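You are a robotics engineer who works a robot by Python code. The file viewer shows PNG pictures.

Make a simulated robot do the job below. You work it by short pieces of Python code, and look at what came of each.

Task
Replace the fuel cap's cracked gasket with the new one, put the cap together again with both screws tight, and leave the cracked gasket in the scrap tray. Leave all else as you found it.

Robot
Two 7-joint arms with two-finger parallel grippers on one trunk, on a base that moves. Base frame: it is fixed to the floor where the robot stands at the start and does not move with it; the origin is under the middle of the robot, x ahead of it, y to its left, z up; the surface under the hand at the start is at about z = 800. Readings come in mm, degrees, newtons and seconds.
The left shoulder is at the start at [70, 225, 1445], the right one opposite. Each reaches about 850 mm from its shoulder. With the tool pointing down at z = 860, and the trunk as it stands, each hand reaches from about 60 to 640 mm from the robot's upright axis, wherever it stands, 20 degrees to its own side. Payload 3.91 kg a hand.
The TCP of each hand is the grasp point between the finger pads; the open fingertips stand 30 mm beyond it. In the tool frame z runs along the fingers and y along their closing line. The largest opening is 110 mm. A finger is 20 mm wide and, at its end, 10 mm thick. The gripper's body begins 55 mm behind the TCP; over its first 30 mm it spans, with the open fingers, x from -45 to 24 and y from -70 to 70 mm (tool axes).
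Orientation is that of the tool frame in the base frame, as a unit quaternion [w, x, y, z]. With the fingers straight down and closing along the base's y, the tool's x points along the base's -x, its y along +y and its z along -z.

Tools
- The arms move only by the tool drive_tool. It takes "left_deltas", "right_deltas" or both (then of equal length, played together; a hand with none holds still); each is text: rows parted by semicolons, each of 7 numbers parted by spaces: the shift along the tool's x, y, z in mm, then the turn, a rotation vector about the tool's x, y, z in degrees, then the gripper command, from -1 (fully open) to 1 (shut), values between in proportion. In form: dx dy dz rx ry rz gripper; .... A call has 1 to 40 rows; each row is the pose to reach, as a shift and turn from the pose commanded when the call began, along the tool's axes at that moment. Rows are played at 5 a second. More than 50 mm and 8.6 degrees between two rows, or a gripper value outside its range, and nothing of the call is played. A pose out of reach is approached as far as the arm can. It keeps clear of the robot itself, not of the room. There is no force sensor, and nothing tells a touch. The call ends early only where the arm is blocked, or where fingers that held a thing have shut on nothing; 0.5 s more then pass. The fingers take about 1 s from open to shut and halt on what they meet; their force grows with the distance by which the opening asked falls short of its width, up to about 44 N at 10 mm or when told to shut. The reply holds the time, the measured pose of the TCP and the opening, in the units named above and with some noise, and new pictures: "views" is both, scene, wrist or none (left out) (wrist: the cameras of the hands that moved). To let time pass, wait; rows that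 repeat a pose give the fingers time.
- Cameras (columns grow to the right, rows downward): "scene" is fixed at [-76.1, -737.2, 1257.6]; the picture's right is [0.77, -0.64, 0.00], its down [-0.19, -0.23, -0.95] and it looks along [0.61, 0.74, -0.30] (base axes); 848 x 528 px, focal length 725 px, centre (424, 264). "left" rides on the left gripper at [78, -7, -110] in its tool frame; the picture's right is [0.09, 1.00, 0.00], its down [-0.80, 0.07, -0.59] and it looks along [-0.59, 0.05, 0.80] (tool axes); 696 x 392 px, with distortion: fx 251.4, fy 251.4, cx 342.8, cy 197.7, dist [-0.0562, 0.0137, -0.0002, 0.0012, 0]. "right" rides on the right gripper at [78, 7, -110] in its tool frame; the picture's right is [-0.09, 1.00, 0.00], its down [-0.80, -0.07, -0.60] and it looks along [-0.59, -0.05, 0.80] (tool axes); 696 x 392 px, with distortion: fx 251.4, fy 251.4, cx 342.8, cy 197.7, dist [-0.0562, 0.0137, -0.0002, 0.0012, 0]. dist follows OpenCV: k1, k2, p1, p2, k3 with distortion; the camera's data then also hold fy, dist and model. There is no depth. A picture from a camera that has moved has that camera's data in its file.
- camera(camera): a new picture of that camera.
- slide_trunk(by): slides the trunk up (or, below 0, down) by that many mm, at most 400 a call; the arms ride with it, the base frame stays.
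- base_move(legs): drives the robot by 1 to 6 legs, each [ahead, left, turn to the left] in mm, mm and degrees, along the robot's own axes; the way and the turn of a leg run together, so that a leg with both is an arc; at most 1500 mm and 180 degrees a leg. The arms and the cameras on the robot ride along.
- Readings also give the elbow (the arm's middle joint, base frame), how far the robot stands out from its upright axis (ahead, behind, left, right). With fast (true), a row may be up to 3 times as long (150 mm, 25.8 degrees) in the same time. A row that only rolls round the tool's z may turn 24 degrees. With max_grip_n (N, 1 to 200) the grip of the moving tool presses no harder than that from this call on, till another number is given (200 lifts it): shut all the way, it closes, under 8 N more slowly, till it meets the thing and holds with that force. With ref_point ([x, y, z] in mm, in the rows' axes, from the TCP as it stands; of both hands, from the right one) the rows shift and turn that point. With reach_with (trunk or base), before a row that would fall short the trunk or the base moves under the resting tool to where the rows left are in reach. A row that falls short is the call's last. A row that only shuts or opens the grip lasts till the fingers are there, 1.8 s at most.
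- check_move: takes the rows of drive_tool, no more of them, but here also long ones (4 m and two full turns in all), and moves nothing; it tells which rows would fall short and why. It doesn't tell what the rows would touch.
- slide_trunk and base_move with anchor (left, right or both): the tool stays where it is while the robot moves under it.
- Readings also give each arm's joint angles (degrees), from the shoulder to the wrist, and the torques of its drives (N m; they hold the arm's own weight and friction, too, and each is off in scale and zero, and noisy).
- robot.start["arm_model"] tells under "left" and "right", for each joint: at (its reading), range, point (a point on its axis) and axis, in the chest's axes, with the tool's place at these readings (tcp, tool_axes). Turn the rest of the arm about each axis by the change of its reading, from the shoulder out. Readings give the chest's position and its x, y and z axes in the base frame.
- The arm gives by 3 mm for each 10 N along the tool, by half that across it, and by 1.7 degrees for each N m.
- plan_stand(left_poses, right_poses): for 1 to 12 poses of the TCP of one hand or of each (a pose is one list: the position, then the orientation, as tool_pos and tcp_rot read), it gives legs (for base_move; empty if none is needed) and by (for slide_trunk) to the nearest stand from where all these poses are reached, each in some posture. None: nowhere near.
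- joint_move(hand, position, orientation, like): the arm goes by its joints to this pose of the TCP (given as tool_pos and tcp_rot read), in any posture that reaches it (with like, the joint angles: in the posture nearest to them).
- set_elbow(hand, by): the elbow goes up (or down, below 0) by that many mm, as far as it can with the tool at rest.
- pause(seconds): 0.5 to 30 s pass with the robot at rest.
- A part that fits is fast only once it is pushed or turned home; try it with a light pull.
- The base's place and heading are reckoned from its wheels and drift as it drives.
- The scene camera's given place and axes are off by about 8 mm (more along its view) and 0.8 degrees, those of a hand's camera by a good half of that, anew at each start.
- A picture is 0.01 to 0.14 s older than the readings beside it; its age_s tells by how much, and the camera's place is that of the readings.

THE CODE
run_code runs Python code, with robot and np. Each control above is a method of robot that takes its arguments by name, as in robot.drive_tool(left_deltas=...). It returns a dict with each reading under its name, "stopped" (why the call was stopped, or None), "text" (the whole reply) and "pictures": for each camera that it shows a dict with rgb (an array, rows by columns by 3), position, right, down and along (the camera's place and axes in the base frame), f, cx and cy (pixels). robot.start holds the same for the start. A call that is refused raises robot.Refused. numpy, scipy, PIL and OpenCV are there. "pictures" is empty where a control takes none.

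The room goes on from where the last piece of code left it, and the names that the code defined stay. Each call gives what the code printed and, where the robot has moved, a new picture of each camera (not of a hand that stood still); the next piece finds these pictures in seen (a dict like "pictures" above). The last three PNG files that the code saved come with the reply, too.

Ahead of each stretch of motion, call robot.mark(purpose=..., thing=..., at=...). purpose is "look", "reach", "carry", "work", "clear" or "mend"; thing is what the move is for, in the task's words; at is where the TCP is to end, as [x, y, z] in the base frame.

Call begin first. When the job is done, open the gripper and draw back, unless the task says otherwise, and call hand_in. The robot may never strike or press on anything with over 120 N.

Request:
begin()

```text
The code runs in /workdir/runs/start0.
time: 0.0
left_tool_pos: [489.3, 372.9, 968.0]
left_tcp_rot: [-0.001, -0.001, 1.0, 0.0]
left_width: 110.3
left_joint angles: [11.1, 3.6, 20.6, 82.3, -7.3, -93.9, -13.6]
left_joint torques: [11.67, 2.29, -0.28, 9.44, -0.05, 0.15, -0.1]
left_elbow: [144.6, 252.4, 1155.9]
right_tool_pos: [437.9, -74.6, 976.6]
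right_tcp_rot: [-0.001, 0.0, 1.0, 0.0]
right_width: 110.1
right_joint angles: [2.4, -0.9, -22.5, 94.1, 0.3, -96.5, 22.3]
right_joint torques: [9.83, -3.67, -1.34, 9.28, 0.01, -0.13, -0.04]
right_elbow: [99.3, -211.8, 1147.2]
trunk travel left (down, up): [-940.0, 0.0]
robot x, y, heading: [1.6, -1.4, 0.2]
stands out: [534.0, 265.0, 441.0, 283.0]
chest position: [4.2, 2.5, 1444.9]
chest axes: [[1.0, 0.0, -0.0032], [0.0, 1.0, -0.0009], [0.0032, 0.0009, 1.0]]
at 0 s; pictures: scene, right, left
```

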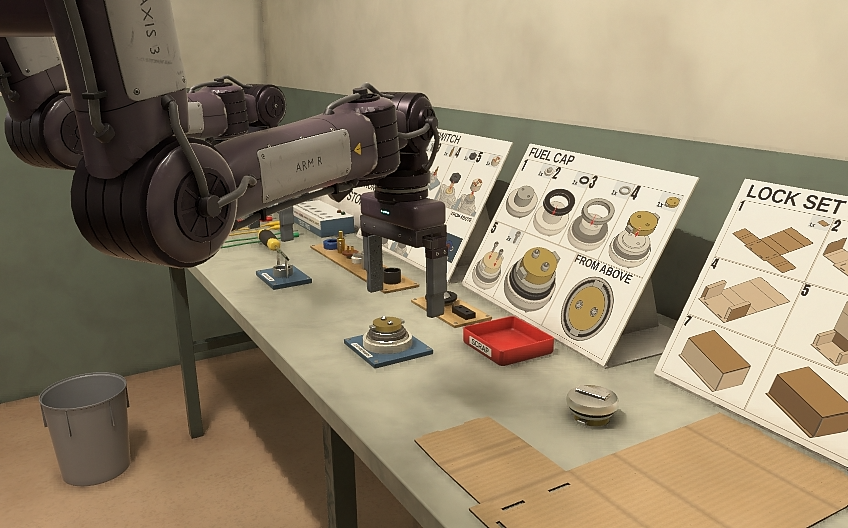

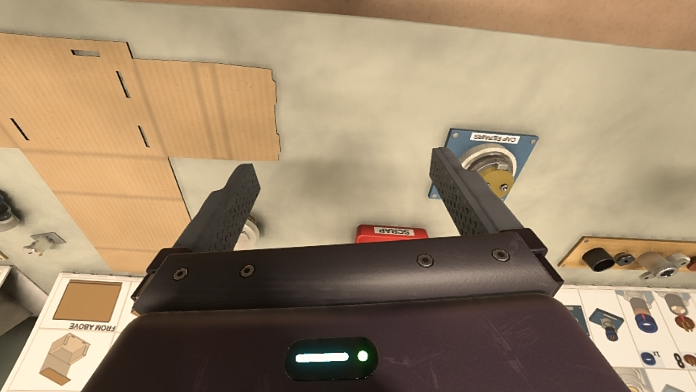

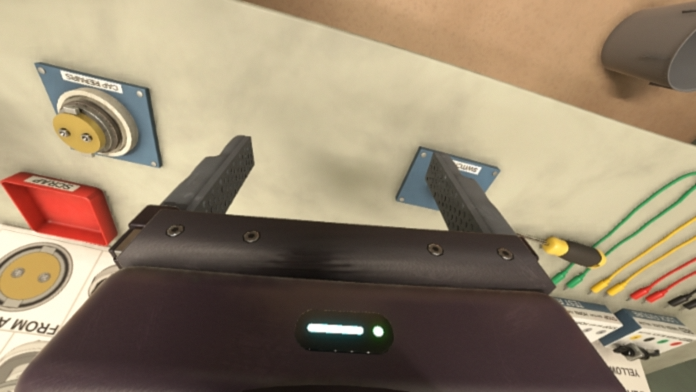

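```python
from PIL import Image
import cv2
print(robot.start.keys())
print(robot.start['arm_model'])
P=robot.start['pictures']
for k,p in P.items():
    print(k,{a:b for a,b in p.items() if a!='rgb'})
def crop(p,box,s,name):
    im=Image.fromarray(p['rgb']).crop(box)
    im=im.resize((int(im.width*s),int(im.height*s)),Image.LANCZOS); im.save(name)
crop(P['scene'],(450,130,710,380),4.5,'a.png')
crop(P['scene'],(330,270,640,440),4,'b.png')
crop(P['scene'],(200,180,460,320),5,'c.png')
```

```text
dict_keys(['stopped', 'text', 'time', 'left_tool_pos', 'left_tcp_rot', 'left_width', 'left_joint angles', 'left_joint torques', 'left_elbow', 'right_tool_pos', 'right_tcp_rot', 'right_width', 'right_joint angles', 'right_joint torques', 'right_elbow', 'trunk travel left (down, up)', 'robot x, y, heading', 'stands out', 'chest position', 'chest axes', 'pictures', 'arm_model'])
{'left': {'at': [11.1, 3.64, 20.57, 82.35, -7.29, -93.92, -13.6], 'range': [[-66.0, 170.0], [-23.0, 147.0], [-147.0, 147.0], [2.0, 144.0], [-84.0, 84.0], [-115.0, 115.0], [-172.0, 172.0]], 'point': [[65.3, 153.7, 0.5], [65.3, 223.7, 0.6], [82.9, 229.5, -87.5], [142.2, 250.0, -288.9], [409.2, 351.8, -287.9], [481.9, 369.3, -282.4], [482.2, 369.4, -337.4]], 'axis': [[0.0, -1.0, -0.0009], [0.9807, -0.0002, 0.1957], [-0.1953, -0.0643, 0.9786], [0.3562, -0.9344, 0.0096], [-0.0719, -0.0171, 0.9973], [0.2351, -0.972, 0.0003], [-0.0054, -0.001, 1.0]], 'slides': [False, False, False, False, False, False, False], 'tcp': [482.9, 369.5, -472.4], 'tool_axes': [[-1.0, 0.0, -0.0054], [0.0, 1.0, 0.001], [0.0054, 0.001, -1.0]]}, 'right': {'at': [2.43, -0.92, -22.54, 94.06, 0.29, -96.53, 22.26], 'range': [[-66.0, 170.0], [-23.0, 147.0], [-147.0, 147.0], [2.0, 144.0], [-84.0, 84.0], [-115.0, 115.0], [-172.0, 172.0]], 'point': [[65.3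, -156.3, 0.3], [65.3, -226.3, 0.2], [69.4, -224.8, -89.7], [97.5, -213.5, -298.5], [361.0, -104.1, -284.4], [429.9, -75.8, -275.4], [430.2, -75.8, -330.4]], 'axis': [[0.0, -1.0, -0.0009], [-0.999, 0.0, -0.0456], [0.0456, 0.0171, -0.9988], [0.3836, -0.9235, 0.0017], [0.1107, 0.0441, -0.9929], [0.3789, -0.9254, 0.0011], [0.0055, 0.001, -1.0]], 'slides': [False, False, False, False, False, False, False], 'tcp': [430.9, -75.7, -465.4], 'tool_axes': [[-1.0, -0.0001, -0.0055], [-0.0001, 1.0, 0.001], [0.0055, 0.001, -1.0]]}}
scene {'position': array([ -76.1, -737.2, 1257.6]), 'right': array([ 0.7711, -0.6367,  0.    ]), 'down': array([-0.1898, -0.2298, -0.9546]), 'along': array([ 0.6078,  0.7361, -0.298 ]), 'f': 725.3, 'cx': 424.0, 'cy': 264.0, 'age_s': 0.015}
right {'position': array([ 359.4,  -67.5, 1086.3]), 'right': array([ 0.087 ,  0.9962, -0.0011]), 'down': array([ 0.8021, -0.0694,  0.5933]), 'along': array([ 0.5909, -0.0524, -0.805 ]), 'f': 251.4, 'cx': 342.8, 'cy': 197.7, 'fy': 251.4, 'dist': array([-0.0562,  0.0137, -0.0002,  0.0012,  0.    ]), 'model': 'radial', 'age_s': 0.031}
left {'position': array([ 412.4,  364.4, 1078.7]), 'right': array([-0.0877,  0.9961, -0.0015]), 'down': array([0.8028, 0.0716, 0.5919]), 'along': array([ 0.5898,  0.0507, -0.806 ]), 'f': 251.4, 'cx': 342.8, 'cy': 197.7, 'fy': 251.4, 'dist': array([-0.0562,  0.0137, -0.0002,  0.0012,  0.    ]), 'model': 'radial', 'age_s': 0.022}
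at 0 s; pictures: a.png, b.png, c.png
```

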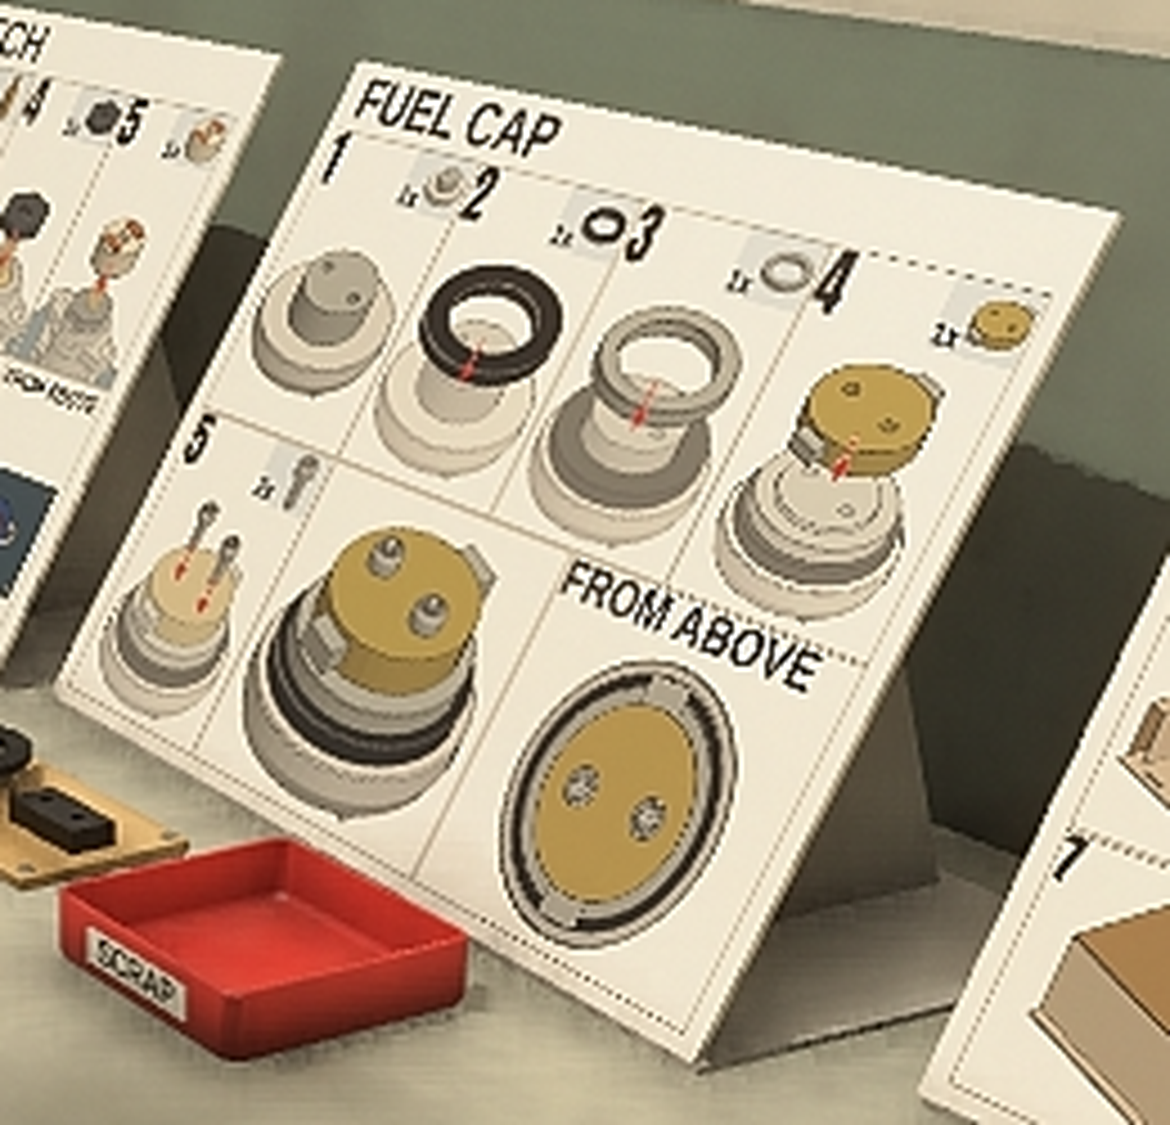

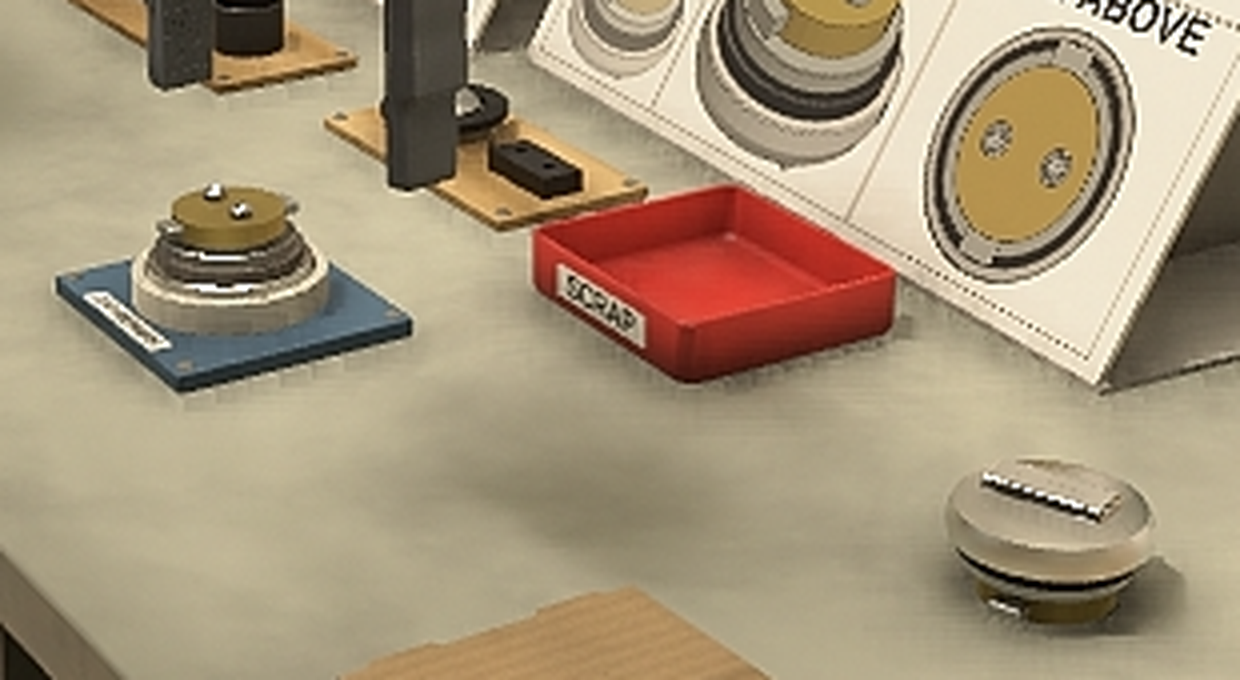

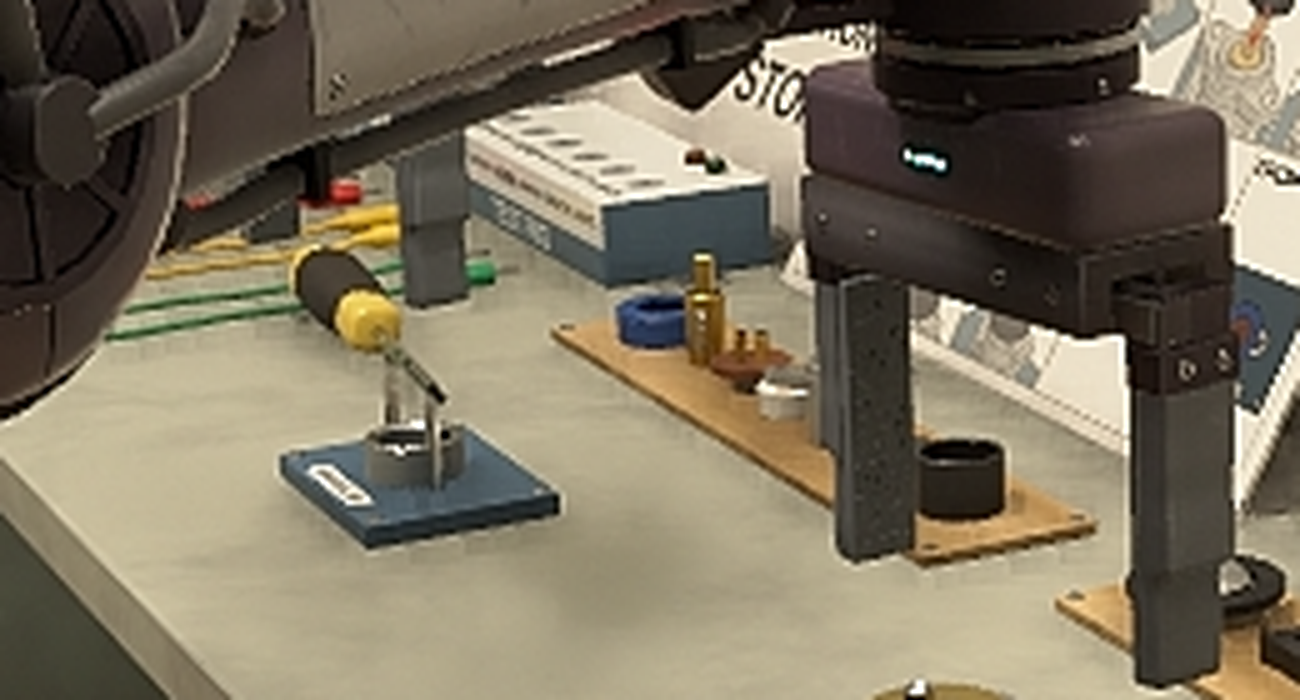

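```python
def ray(p,u,v):
    if 'dist' in p:
        K=np.array([[p['f'],0,p['cx']],[0,p.get('fy',p['f']),p['cy']],[0,0,1]])
        x,y=cv2.undistortPointsIter(np.array([[[u,v]]],float),K,np.array(p['dist'],float),None,None,(3,50,1e-10))[0,0]
    else:
        x,y=(u-p['cx'])/p['f'],(v-p['cy'])/p['f']
    d=np.array(p['along'])+x*np.array(p['right'])+y*np.array(p['down'])
    return np.array(p['position'],float),d/np.linalg.norm(d)
def onz(p,u,v,z):
    o,d=ray(p,u,v); return o+d*(z-o[2])/d[2]
def proj(p,X):
    X=np.atleast_2d(np.array(X,float))-p['position']
    z=X@p['along']; x=X@p['right']/z; y=X@p['down']/z
    if 'dist' in p:
        k1,k2,p1,p2,k3=p['dist']; r2=x*x+y*y; g=1+k1*r2+k2*r2*r2+k3*r2**3
        x,y=x*g+2*p1*x*y+p2*(r2+2*x*x), y*g+p1*(r2+2*y*y)+2*p2*x*y
    return np.stack([p['cx']+p['f']*x,p['cy']+p.get('fy',p['f'])*y],-1)
def tri(obs):
    A=np.zeros((3,3));b=np.zeros(3);R=[ray(*o) for o in obs]
    for o,d in R:
        M=np.eye(3)-np.outer(d,d);A+=M;b+=M@o
    X=np.linalg.solve(A,b)
    return X,[round(float(np.linalg.norm(np.cross(X-o,d))),2) for o,d in R]
np.set_printoptions(precision=2,suppress=True)
crop(P['left'],(0,40,220,300),5,'a.png')
crop(P['right'],(400,100,696,310),4.5,'b.png')
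crop(P['left'],(390,130,696,392),4,'c.png')
print(onz(P['scene'],388,347,808),onz(P['left'],98,115,808),onz(P['right'],484,165,808))
print('tray',onz(P['scene'],508,346,800),'gasket',onz(P['scene'],442,297,815),'block',onz(P['scene'],464,310,820),'cap',onz(P['scene'],594,418,800))
print('driver',onz(P['scene'],263,236,815),onz(P['scene'],288,260,805),onz(P['left'],604,260,815),onz(P['left'],545,245,815))
```

```text
[528.69  81.32 808.  ] [520.28  97.26 808.  ] [527.68  97.81 808.  ]
tray [685.56 -19.8  800.  ] gasket [725.4  182.97 815.  ] block [702.93 100.56 820.  ] cap [ 607.75 -245.43  800.  ]
driver [676.34 764.93 815.  ] [641.69 587.43 805.  ] [696.09 829.54 815.  ] [668.86 703.89 815.  ]
at 0 s; pictures: a.png, b.png, c.png
```

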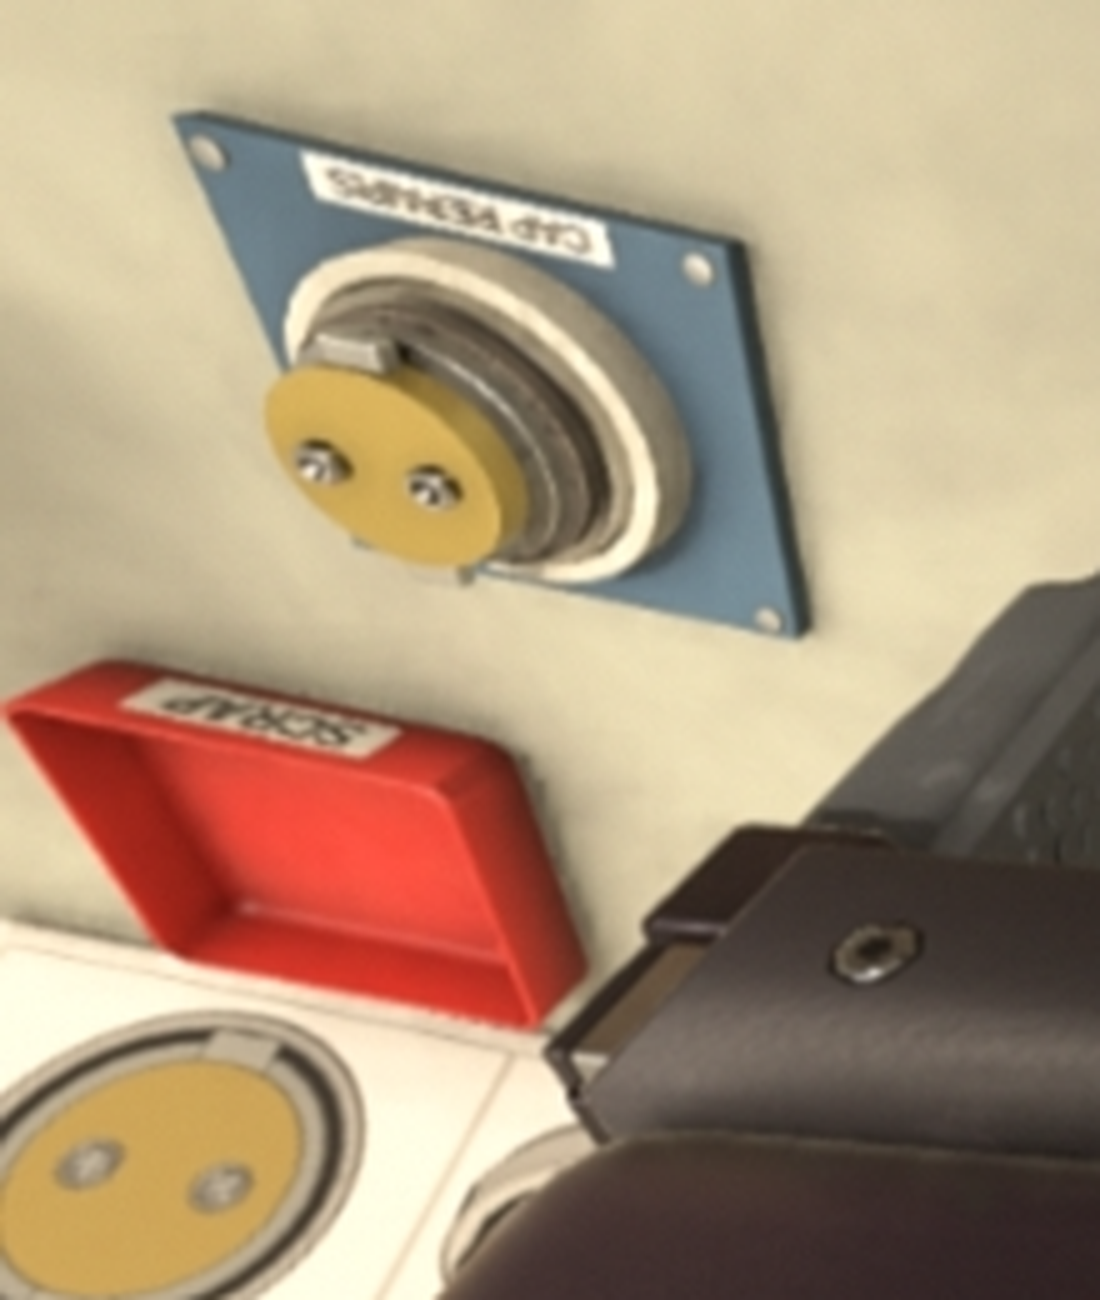

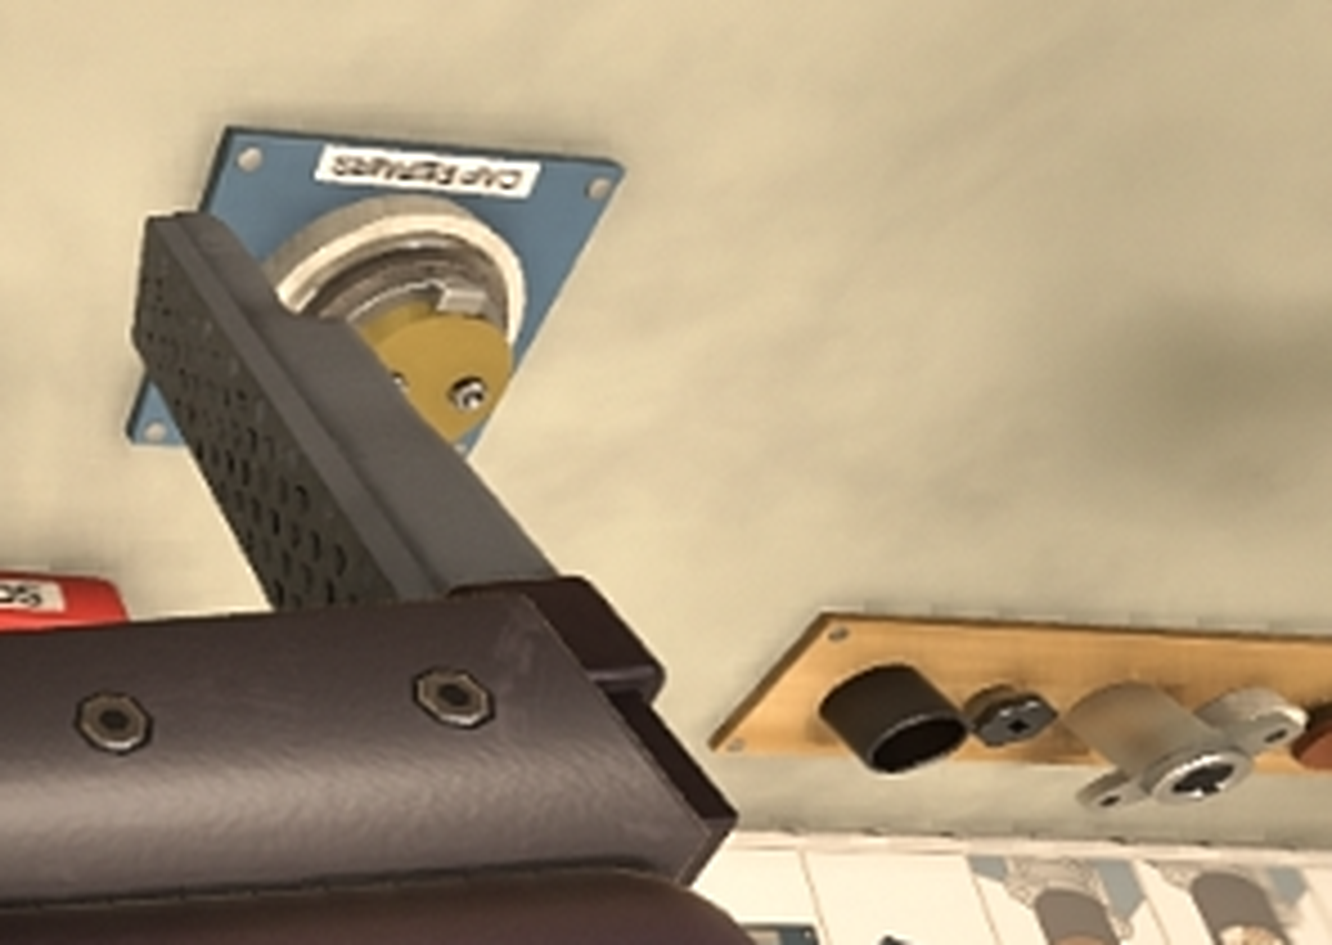

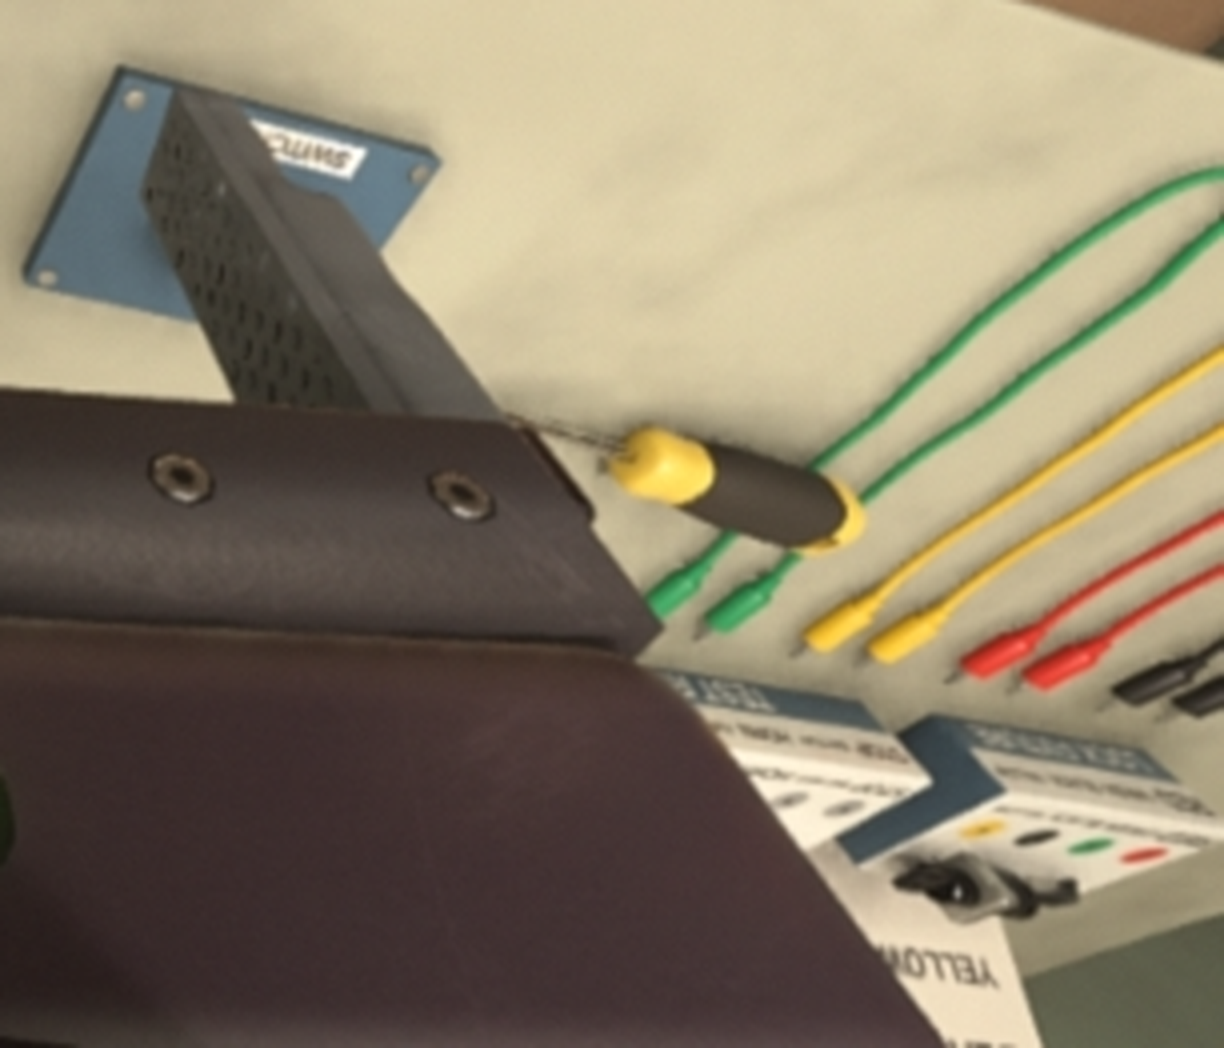

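```python
import time
def avgpic(cam,n=6):
    rs=[robot.camera(camera=cam) for i in range(n)]
    ps=[r['pictures'][cam] for r in rs]
    p=dict(ps[-1]); p['rgb']=np.clip(np.mean([q['rgb'].astype(float) for q in ps],0)+.5,0,255).astype(np.uint8)
    for k in ('position','right','down','along'): p[k]=np.mean([q[k] for q in ps],0)
    p['rs']=[{k:v for k,v in r.items() if k!='pictures'} for r in rs]
    return p
t=time.time()
S0=avgpic('scene',8); L0=avgpic('left',8); R0=avgpic('right',8)
print(time.time()-t)
print(S0['rs'][0]); print(L0['rs'][0]); print(L0['rs'][1])
crop(S0,(465,215,625,350),8,'a.png')
crop(S0,(340,280,500,375),8,'b.png')
crop(L0,(40,85,145,165),11,'c.png')
```

```text
25.64421534538269
{'stopped': None, 'text': 'taken', 'taken': ''}
{'stopped': None, 'text': 'taken', 'taken': ''}
{'stopped': None, 'text': 'taken', 'taken': ''}
at 0 s; pictures: a.png, b.png, c.png
```

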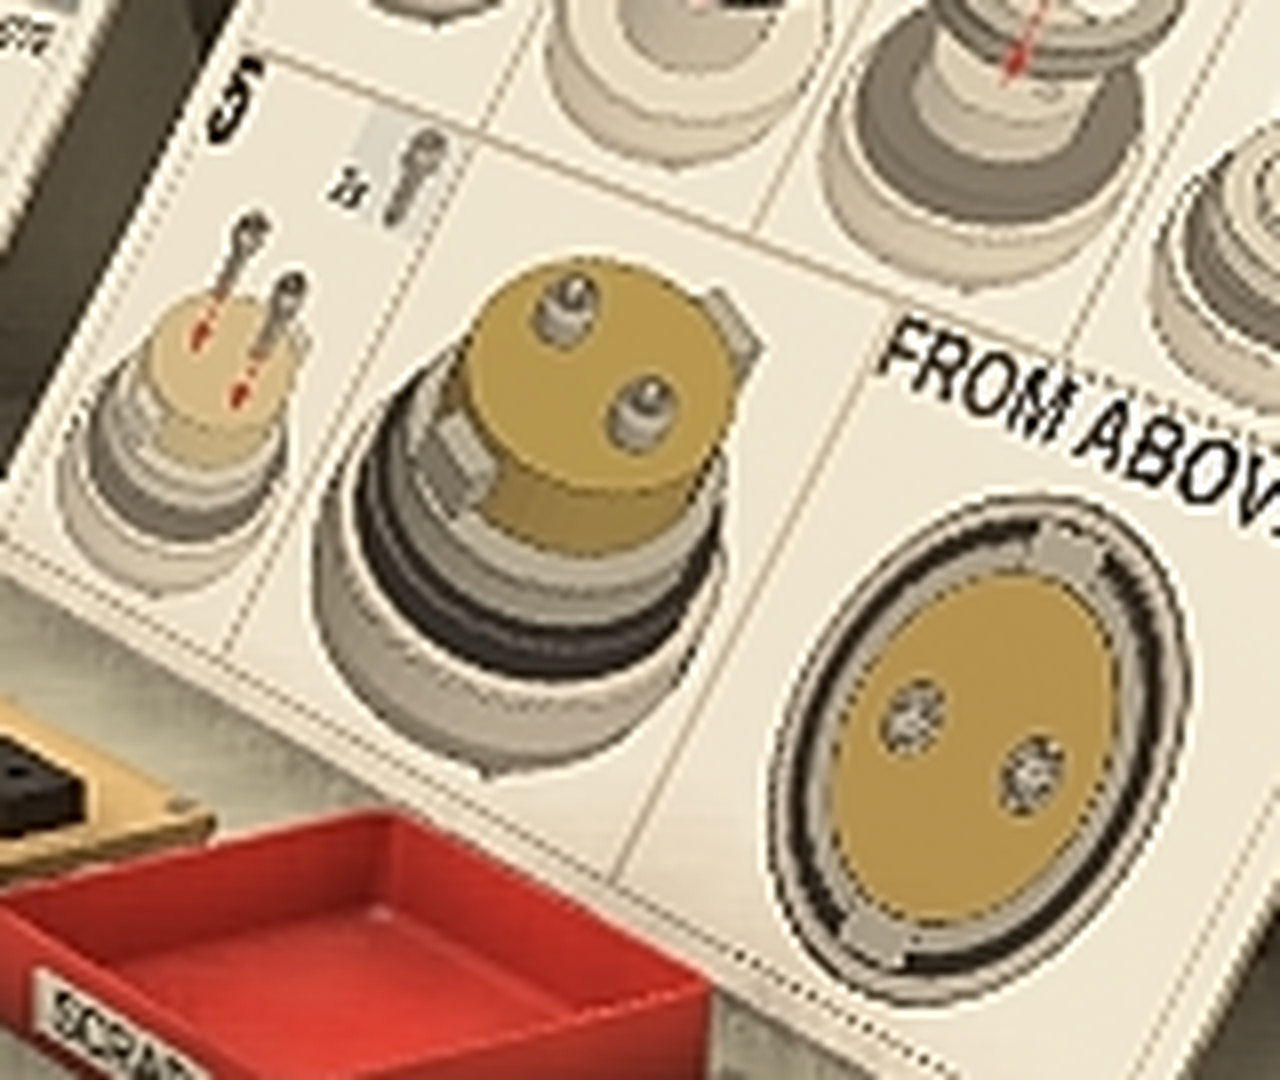

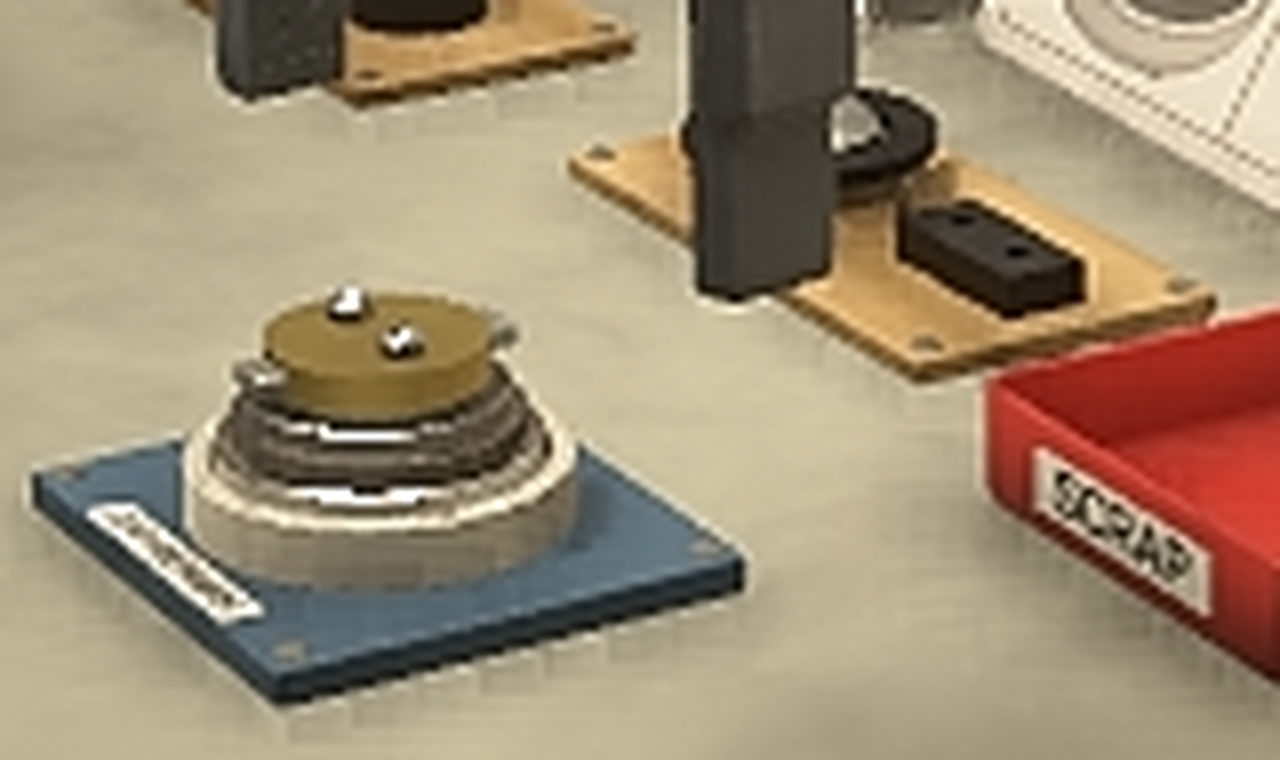

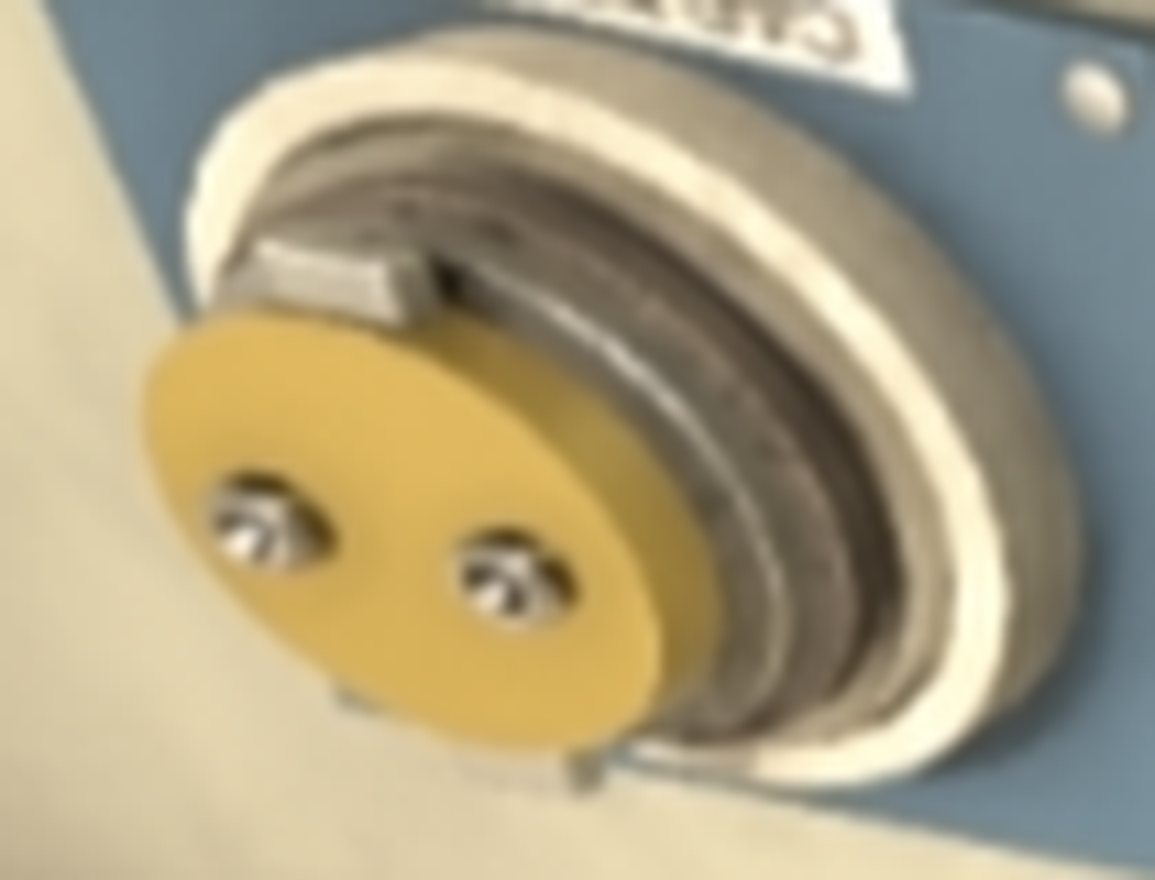

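```python
def uc(box,s,x,y): return (box[0]+x/s-0.5, box[1]+y/s-0.5)
bl=((0,40),5); br=((400,100),4.5); bs=((340,280),8)
feat={'FR':[(L0,*uc(*bl,208,151)),(R0,*uc(*br,250,158)),(S0,*uc(*bs,289,652))],
'FL':[(L0,*uc(*bl,697,268)),(R0,*uc(*br,598,187)),(S0,*uc(*bs,68,474))],
'BL':[(L0,*uc(*bl,768,617)),(R0,*uc(*br,458,450))],
'BR':[(R0,*uc(*br,155,431)),(S0,*uc(*bs,702,547))],
'scrL':[(L0,*uc(*bl,430,488)),(R0,*uc(*br,468,397)),(S0,*uc(*bs,347,292))],
'scrR':[(L0,*uc(*bl,316,466)),(S0,*uc(*bs,400,331))]}
for k,o in feat.items(): print(k,tri(o),tri(o[:2]))
print('drv',tri([(S0,276,247),(L0,546,244)]),tri([(S0,262,233),(L0,604,261)]))
print('edge',onz(L0,245,0,800),onz(L0,695,143,800),onz(R0,695,49,800),onz(R0,350,14,800),onz(R0,20,4,800),onz(S0,430,510,800),onz(S0,200,275,800))
print('legs',onz(S0,197,436,0), onz(S0,338,440,760))
print('board',onz(S0,606,367,800),onz(S0,461,284,800))
q=[0,0,1,0]
poses=[[525,95,870]+q,[725,190,850]+q,[703,100,860]+q,[685,-20,860]+q,[725,190,920]+q]
print(robot.plan_stand(right_poses=poses)['text'])
print(robot.plan_stand(left_poses=poses)['text'])
```

```text
FR (array([482.35,  54.24, 805.94]), [5.27, 1.87, 3.43]) (array([481.14,  54.8 , 804.61]), [3.54, 3.54])
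FL (array([498.12, 150.19, 805.91]), [4.53, 1.6, 3.28]) (array([496.67, 151.14, 805.63]), [2.95, 2.95])
BL (array([583.09, 136.59, 806.13]), [3.53, 3.53]) (array([583.09, 136.59, 806.13]), [3.53, 3.53])
BR (array([570.37,  38.89, 808.95]), [0.64, 0.64]) (array([570.37,  38.89, 808.95]), [0.64, 0.64])
scrL (array([535.09, 105.87, 846.5 ]), [5.37, 1.83, 3.63]) (array([534.21, 106.14, 844.65]), [3.54, 3.54])
scrR (array([530.82,  84.4 , 846.1 ]), [4.13, 4.13]) (array([530.82,  84.4 , 846.1 ]), [4.13, 4.13])
drv (array([690.87, 734.68, 791.6 ]), [1.38, 1.38]) (array([728.3 , 876.82, 789.7 ]), [1.84, 1.84])
edge [405.76 275.41 800.  ] [493.9  808.98 800.  ] [412.92 287.32 800.  ] [357.37 -61.01 800.  ] [ 318.7  -368.87  800.  ] [ 328.53 -256.7   800.  ] [461.02 623.62 800.  ]
legs [ 694.84 1375.38    0.  ] [365.76 -27.09 760.  ]
board [ 741.17 -163.36  800.  ] [829.59 246.62 800.  ]
legs: [[150.0, 150.0, 0.0], [0.0, 0.0, 15.0]]
by: -300.0
legs: [[225.0, -75.0, 0.0]]
by: -100.0
at 0 s; pictures: scene
```

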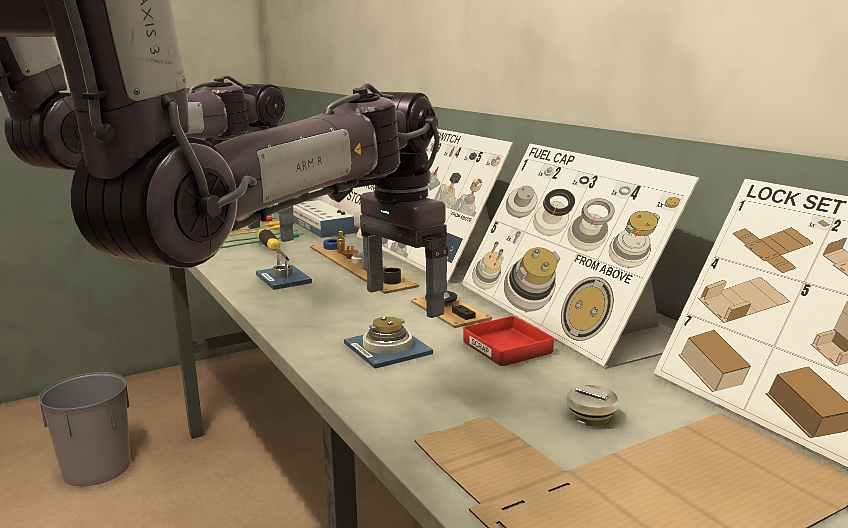

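```python
robot.mark(purpose="reach",thing="fuel cap's screws",at=[546,175,977])
r=robot.base_move(legs=[[108,250,0]],anchor="left"); print(r['text'])
if not r['stopped']:
    r=robot.slide_trunk(by=-130,anchor="both"); print(r['text'])
```

```text
time: 1.6
left_tool_pos: [489.6, 373.1, 968.0]
left_tcp_rot: [-0.001, -0.001, 1.0, -0.001]
left_width: 110.3
left_joint angles: [9.3, 2.6, 19.1, 84.8, -6.8, -94.4, -12.5]
left_joint torques: [10.8, 2.11, -0.59, 9.13, -0.02, 0.08, -0.11]
left_elbow: [142.4, 259.6, 1152.9]
right_tool_pos: [443.3, -58.7, 976.9]
right_tcp_rot: [-0.001, 0.0, 1.0, 0.0]
right_width: 110.1
right_joint angles: [2.5, -0.9, -22.6, 94.0, 0.3, -96.6, 22.3]
right_joint torques: [8.95, -3.17, -1.36, 9.52, -0.02, -0.12, -0.06]
right_elbow: [109.6, -196.4, 1146.0]
trunk travel left (down, up): [-940.0, 0.0]
robot x, y, heading: [7.4, 15.8, 0.1]
stands out: [528.0, 265.0, 427.0, 283.0]
chest position: [11.6, 16.9, 1445.0]
chest axes: [[1.0, -0.0004, -0.0034], [0.0003, 1.0, -0.0013], [0.0034, 0.0013, 1.0]]
cut short: leg 1
time: 2.0
left_tool_pos: [489.3, 372.7, 968.3]
left_tcp_rot: [-0.001, -0.001, 1.0, -0.001]
left_width: 110.3
left_joint angles: [9.3, 2.6, 19.1, 84.9, -6.8, -94.4, -12.5]
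left_joint torques: [11.09, 2.1, -0.65, 8.87, 0.02, 0.14, -0.05]
left_elbow: [142.4, 259.6, 1152.9]
left hand out of reach, approached as far as the arm can: row 1
right_tool_pos: [442.7, -59.9, 976.9]
right_tcp_rot: [-0.001, 0.0, 1.0, 0.0]
right_width: 110.1
right_joint angles: [2.4, -0.9, -22.6, 94.0, 0.3, -96.6, 22.3]
right_joint torques: [10.05, -3.67, -1.21, 9.02, -0.02, -0.11, -0.03]
right_elbow: [106.6, -197.0, 1146.5]
trunk travel left (down, up): [-940.0, 0.0]
robot x, y, heading: [7.3, 15.8, 0.1]
stands out: [528.0, 265.0, 427.0, 283.0]
chest position: [10.8, 16.7, 1444.3]
chest axes: [[1.0, -0.0004, -0.0032], [0.0004, 1.0, -0.0008], [0.0032, 0.0008, 1.0]]
at 2 s; pictures: scene, right
```

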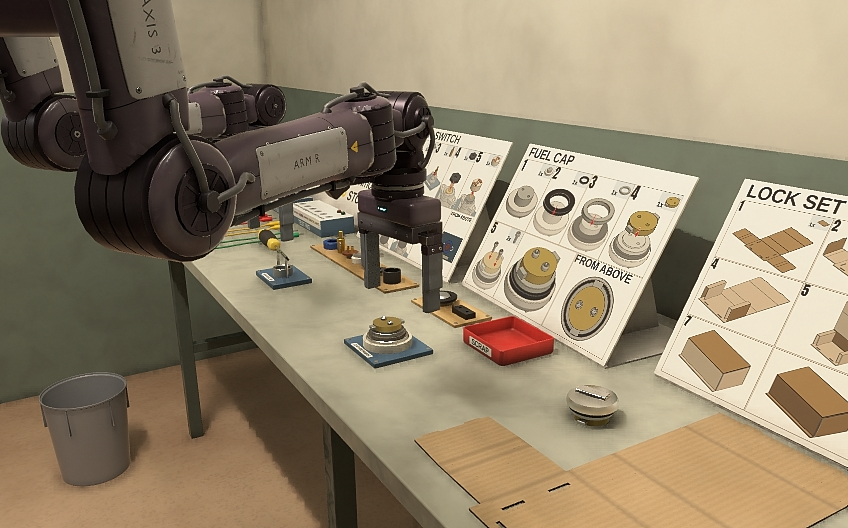

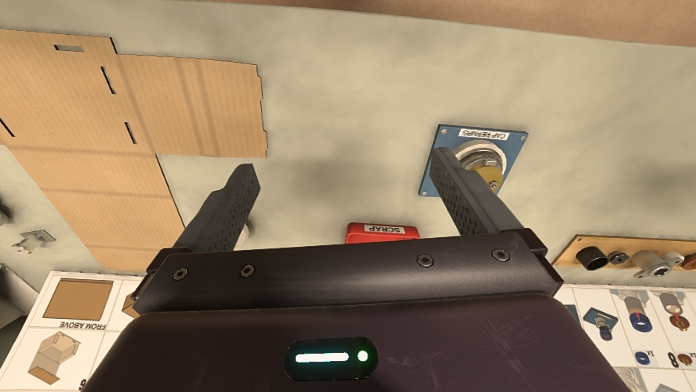

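```python
print(r['stopped'], [k for k in r.keys()])
for d in ["0 0 -10 0 0 0 -1","0 0 -130 0 0 0 -1","10 -20 0 0 0 0 -1","100 -230 0 0 0 0 -1","100 0 0 0 0 0 -1","100 -230 -130 0 0 0 -1"]:
    print('L',d,'->',robot.check_move(left_deltas=d)['text'])
for d in ["0 0 -130 0 0 0 -1","-90 150 100 0 0 0 -1"]:
    print('R',d,'->',robot.check_move(right_deltas=d)['text'])
```

```text
None ['stopped', 'text', 'time', 'left_tool_pos', 'left_tcp_rot', 'left_width', 'left_joint angles', 'left_joint torques', 'left_elbow', 'left hand out of reach, approached as far as the arm can', 'right_tool_pos', 'right_tcp_rot', 'right_width', 'right_joint angles', 'right_joint torques', 'right_elbow', 'trunk travel left (down, up)', 'robot x, y, heading', 'stands out', 'chest position', 'chest axes', 'pictures']
L 0 0 -10 0 0 0 -1 -> every row is in reach
L 0 0 -130 0 0 0 -1 -> left hand would fall short: row 1 (row 1: the arm would meet the robot's body; short by 65.0 mm and 0.0 degrees; another posture of the arm reaches the last pose; with reach_with the robot looks for a place from which the rows are in reach)
L 10 -20 0 0 0 0 -1 -> every row is in reach
L 100 -230 0 0 0 0 -1 -> left hand would fall short: row 1 (row 1: the arm would meet the robot's body; short by 112.0 mm and 0.0 degrees; another posture of the arm reaches the last pose; with reach_with the robot looks for a place from which the rows are in reach)
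L 100 0 0 0 0 0 -1 -> every row is in reach
L 100 -230 -130 0 0 0 -1 -> left hand would fall short: row 1 (row 1: the arm would meet the robot's body; short by 224.0 mm and 0.0 degrees; another posture of the arm reaches the last pose; with reach_with the robot looks for a place from which the rows are in reach)
R 0 0 -130 0 0 0 -1 -> right hand would fall short: row 1 (row 1: the arm would meet the robot's body; short by 51.0 mm and 0.0 degrees; another posture of the arm reaches the last pose; with reach_with the robot looks for a place from which the rows are in reach)
R -90 150 100 0 0 0 -1 -> right hand would fall short: row 1 (row 1: the arm would meet the robot's body; short by 38.0 mm and 0.0 degrees; the last pose is in reach with the trunk moved by -150.0 mm; with reach_with the robot looks for a place from which the rows are in reach)
at 2 s; pictures: scene
```

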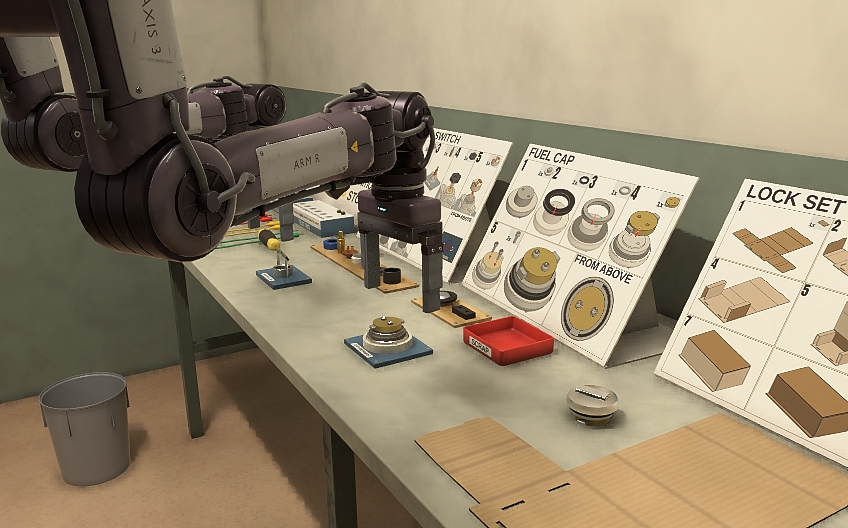

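```python
from scipy.spatial.transform import Rotation as Rot
last=r
def qR(q): return Rot.from_quat([q[1],q[2],q[3],q[0]]).as_matrix()
RD=np.diag([-1.,1,-1])
def Ryaw(a): return Rot.from_euler('z',a,degrees=True).as_matrix()@RD
def pose(h='right',r=None):
    r=r or last
    return np.array(r[h+'_tool_pos'],float),qR(r[h+'_tcp_rot'])
def fmt(rows): return '; '.join(' '.join('%.3f'%x for x in w) for w in rows)
def chk(h,wps,off=(0,0,0)):
    p0,R0_=pose(h); rows=[]
    for p,a in wps:
        rows.append(list(R0_.T@(np.array(p)-off-p0))+[0,0,-a,-1])
    return robot.check_move(**{h+'_deltas':fmt(rows)})['text']
for off in [(100,235,-130),(100,235,-100),(100,280,-110),(100,330,-110),(130,330,-80)]:
    print(off)
    w=[((533,95,920),-9),((533,95,872),-9),((533,95,872),-120),((533,95,872),0),((533,95,872),120),((533,95,920),0),((700,100,900),-9),((700,100,850),-9),((715,178,890),-9),((715,178,845),-9),((685,-20,890),-9),((685,-20,845),-9),((533,95,850),-9),((520,-30,830),-9)]
    print('  ',chk('right',w,np.array(off)))
```

```text
(100, 235, -130)
   right hand would fall short: row 1, 5, 6, 7 (row 1: the arm would meet the robot's body; short by 12.0 mm and 1.0 degrees; another posture of the arm reaches the last pose; with reach_with the robot looks for a place from which the rows are in reach)
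(100, 235, -100)
   right hand would fall short: row 5, 6 (row 5: the arm would meet the robot's body; short by 0.0 mm and 103.0 degrees; another posture of the arm reaches the last pose; with reach_with the robot looks for a place from which the rows are in reach)
(100, 280, -110)
   right hand would fall short: row 1, 5, 6, 7 (row 1: the arm would meet the robot's body; short by 17.0 mm and 1.0 degrees; another posture of the arm reaches the last pose; with reach_with the robot looks for a place from which the rows are in reach)
(100, 330, -110)
   right hand would fall short: row 1, 4, 5, 6, 7 (row 1: the arm would meet the robot's body; short by 57.0 mm and 3.0 degrees; another posture of the arm reaches the last pose; with reach_with the robot looks for a place from which the rows are in reach)
(130, 330, -80)
   right hand would fall short: row 1, 5, 6, 7 (row 1: the arm would meet the robot's body; short by 23.0 mm and 1.0 degrees; another posture of the arm reaches the last pose; with reach_with the robot looks for a place from which the rows are in reach)
at 2 s; pictures: scene
```

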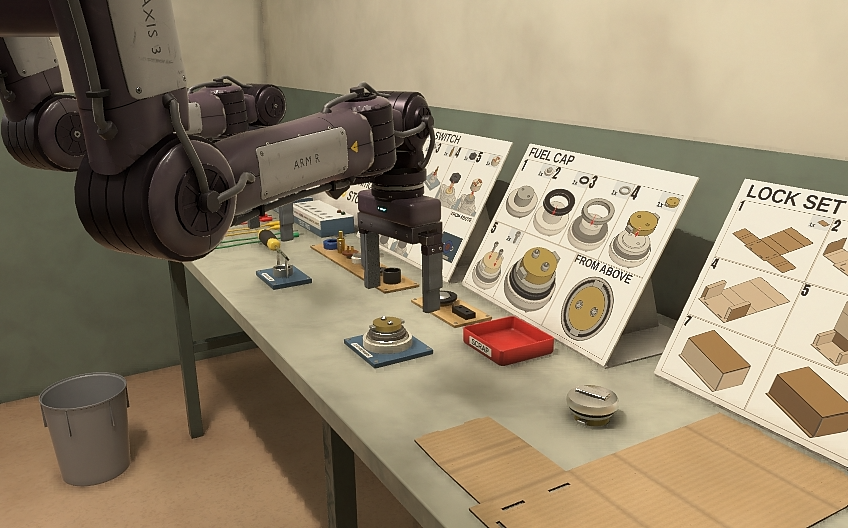

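```python
for off in [(153,284,-40),(153,284,0),(153,240,-50),(153,284,-60)]:
    print(off)
    w=[((533,95,920),-9),((533,95,872),-9),((533,95,872),-140),((533,95,872),0),((533,95,872),150),((533,95,900),150),((533,95,900),0),((700,100,900),-9),((700,100,850),-9),((715,178,890),-9),((715,178,845),-9),((685,-20,890),-9),((685,-20,845),-9),((533,95,850),-9),((520,-30,830),-9)]
    print('  ',chk('right',w,np.array(off)))
crop(seen['scene'],(150,250,450,528),4,'a.png')
crop(seen['scene'],(400,270,500,335),10,'b.png')
```

```text
(153, 284, -40)
   every row is in reach
(153, 284, 0)
   every row is in reach
(153, 240, -50)
   every row is in reach
(153, 284, -60)
   every row is in reach
at 2 s; pictures: scene, a.png, b.png
```

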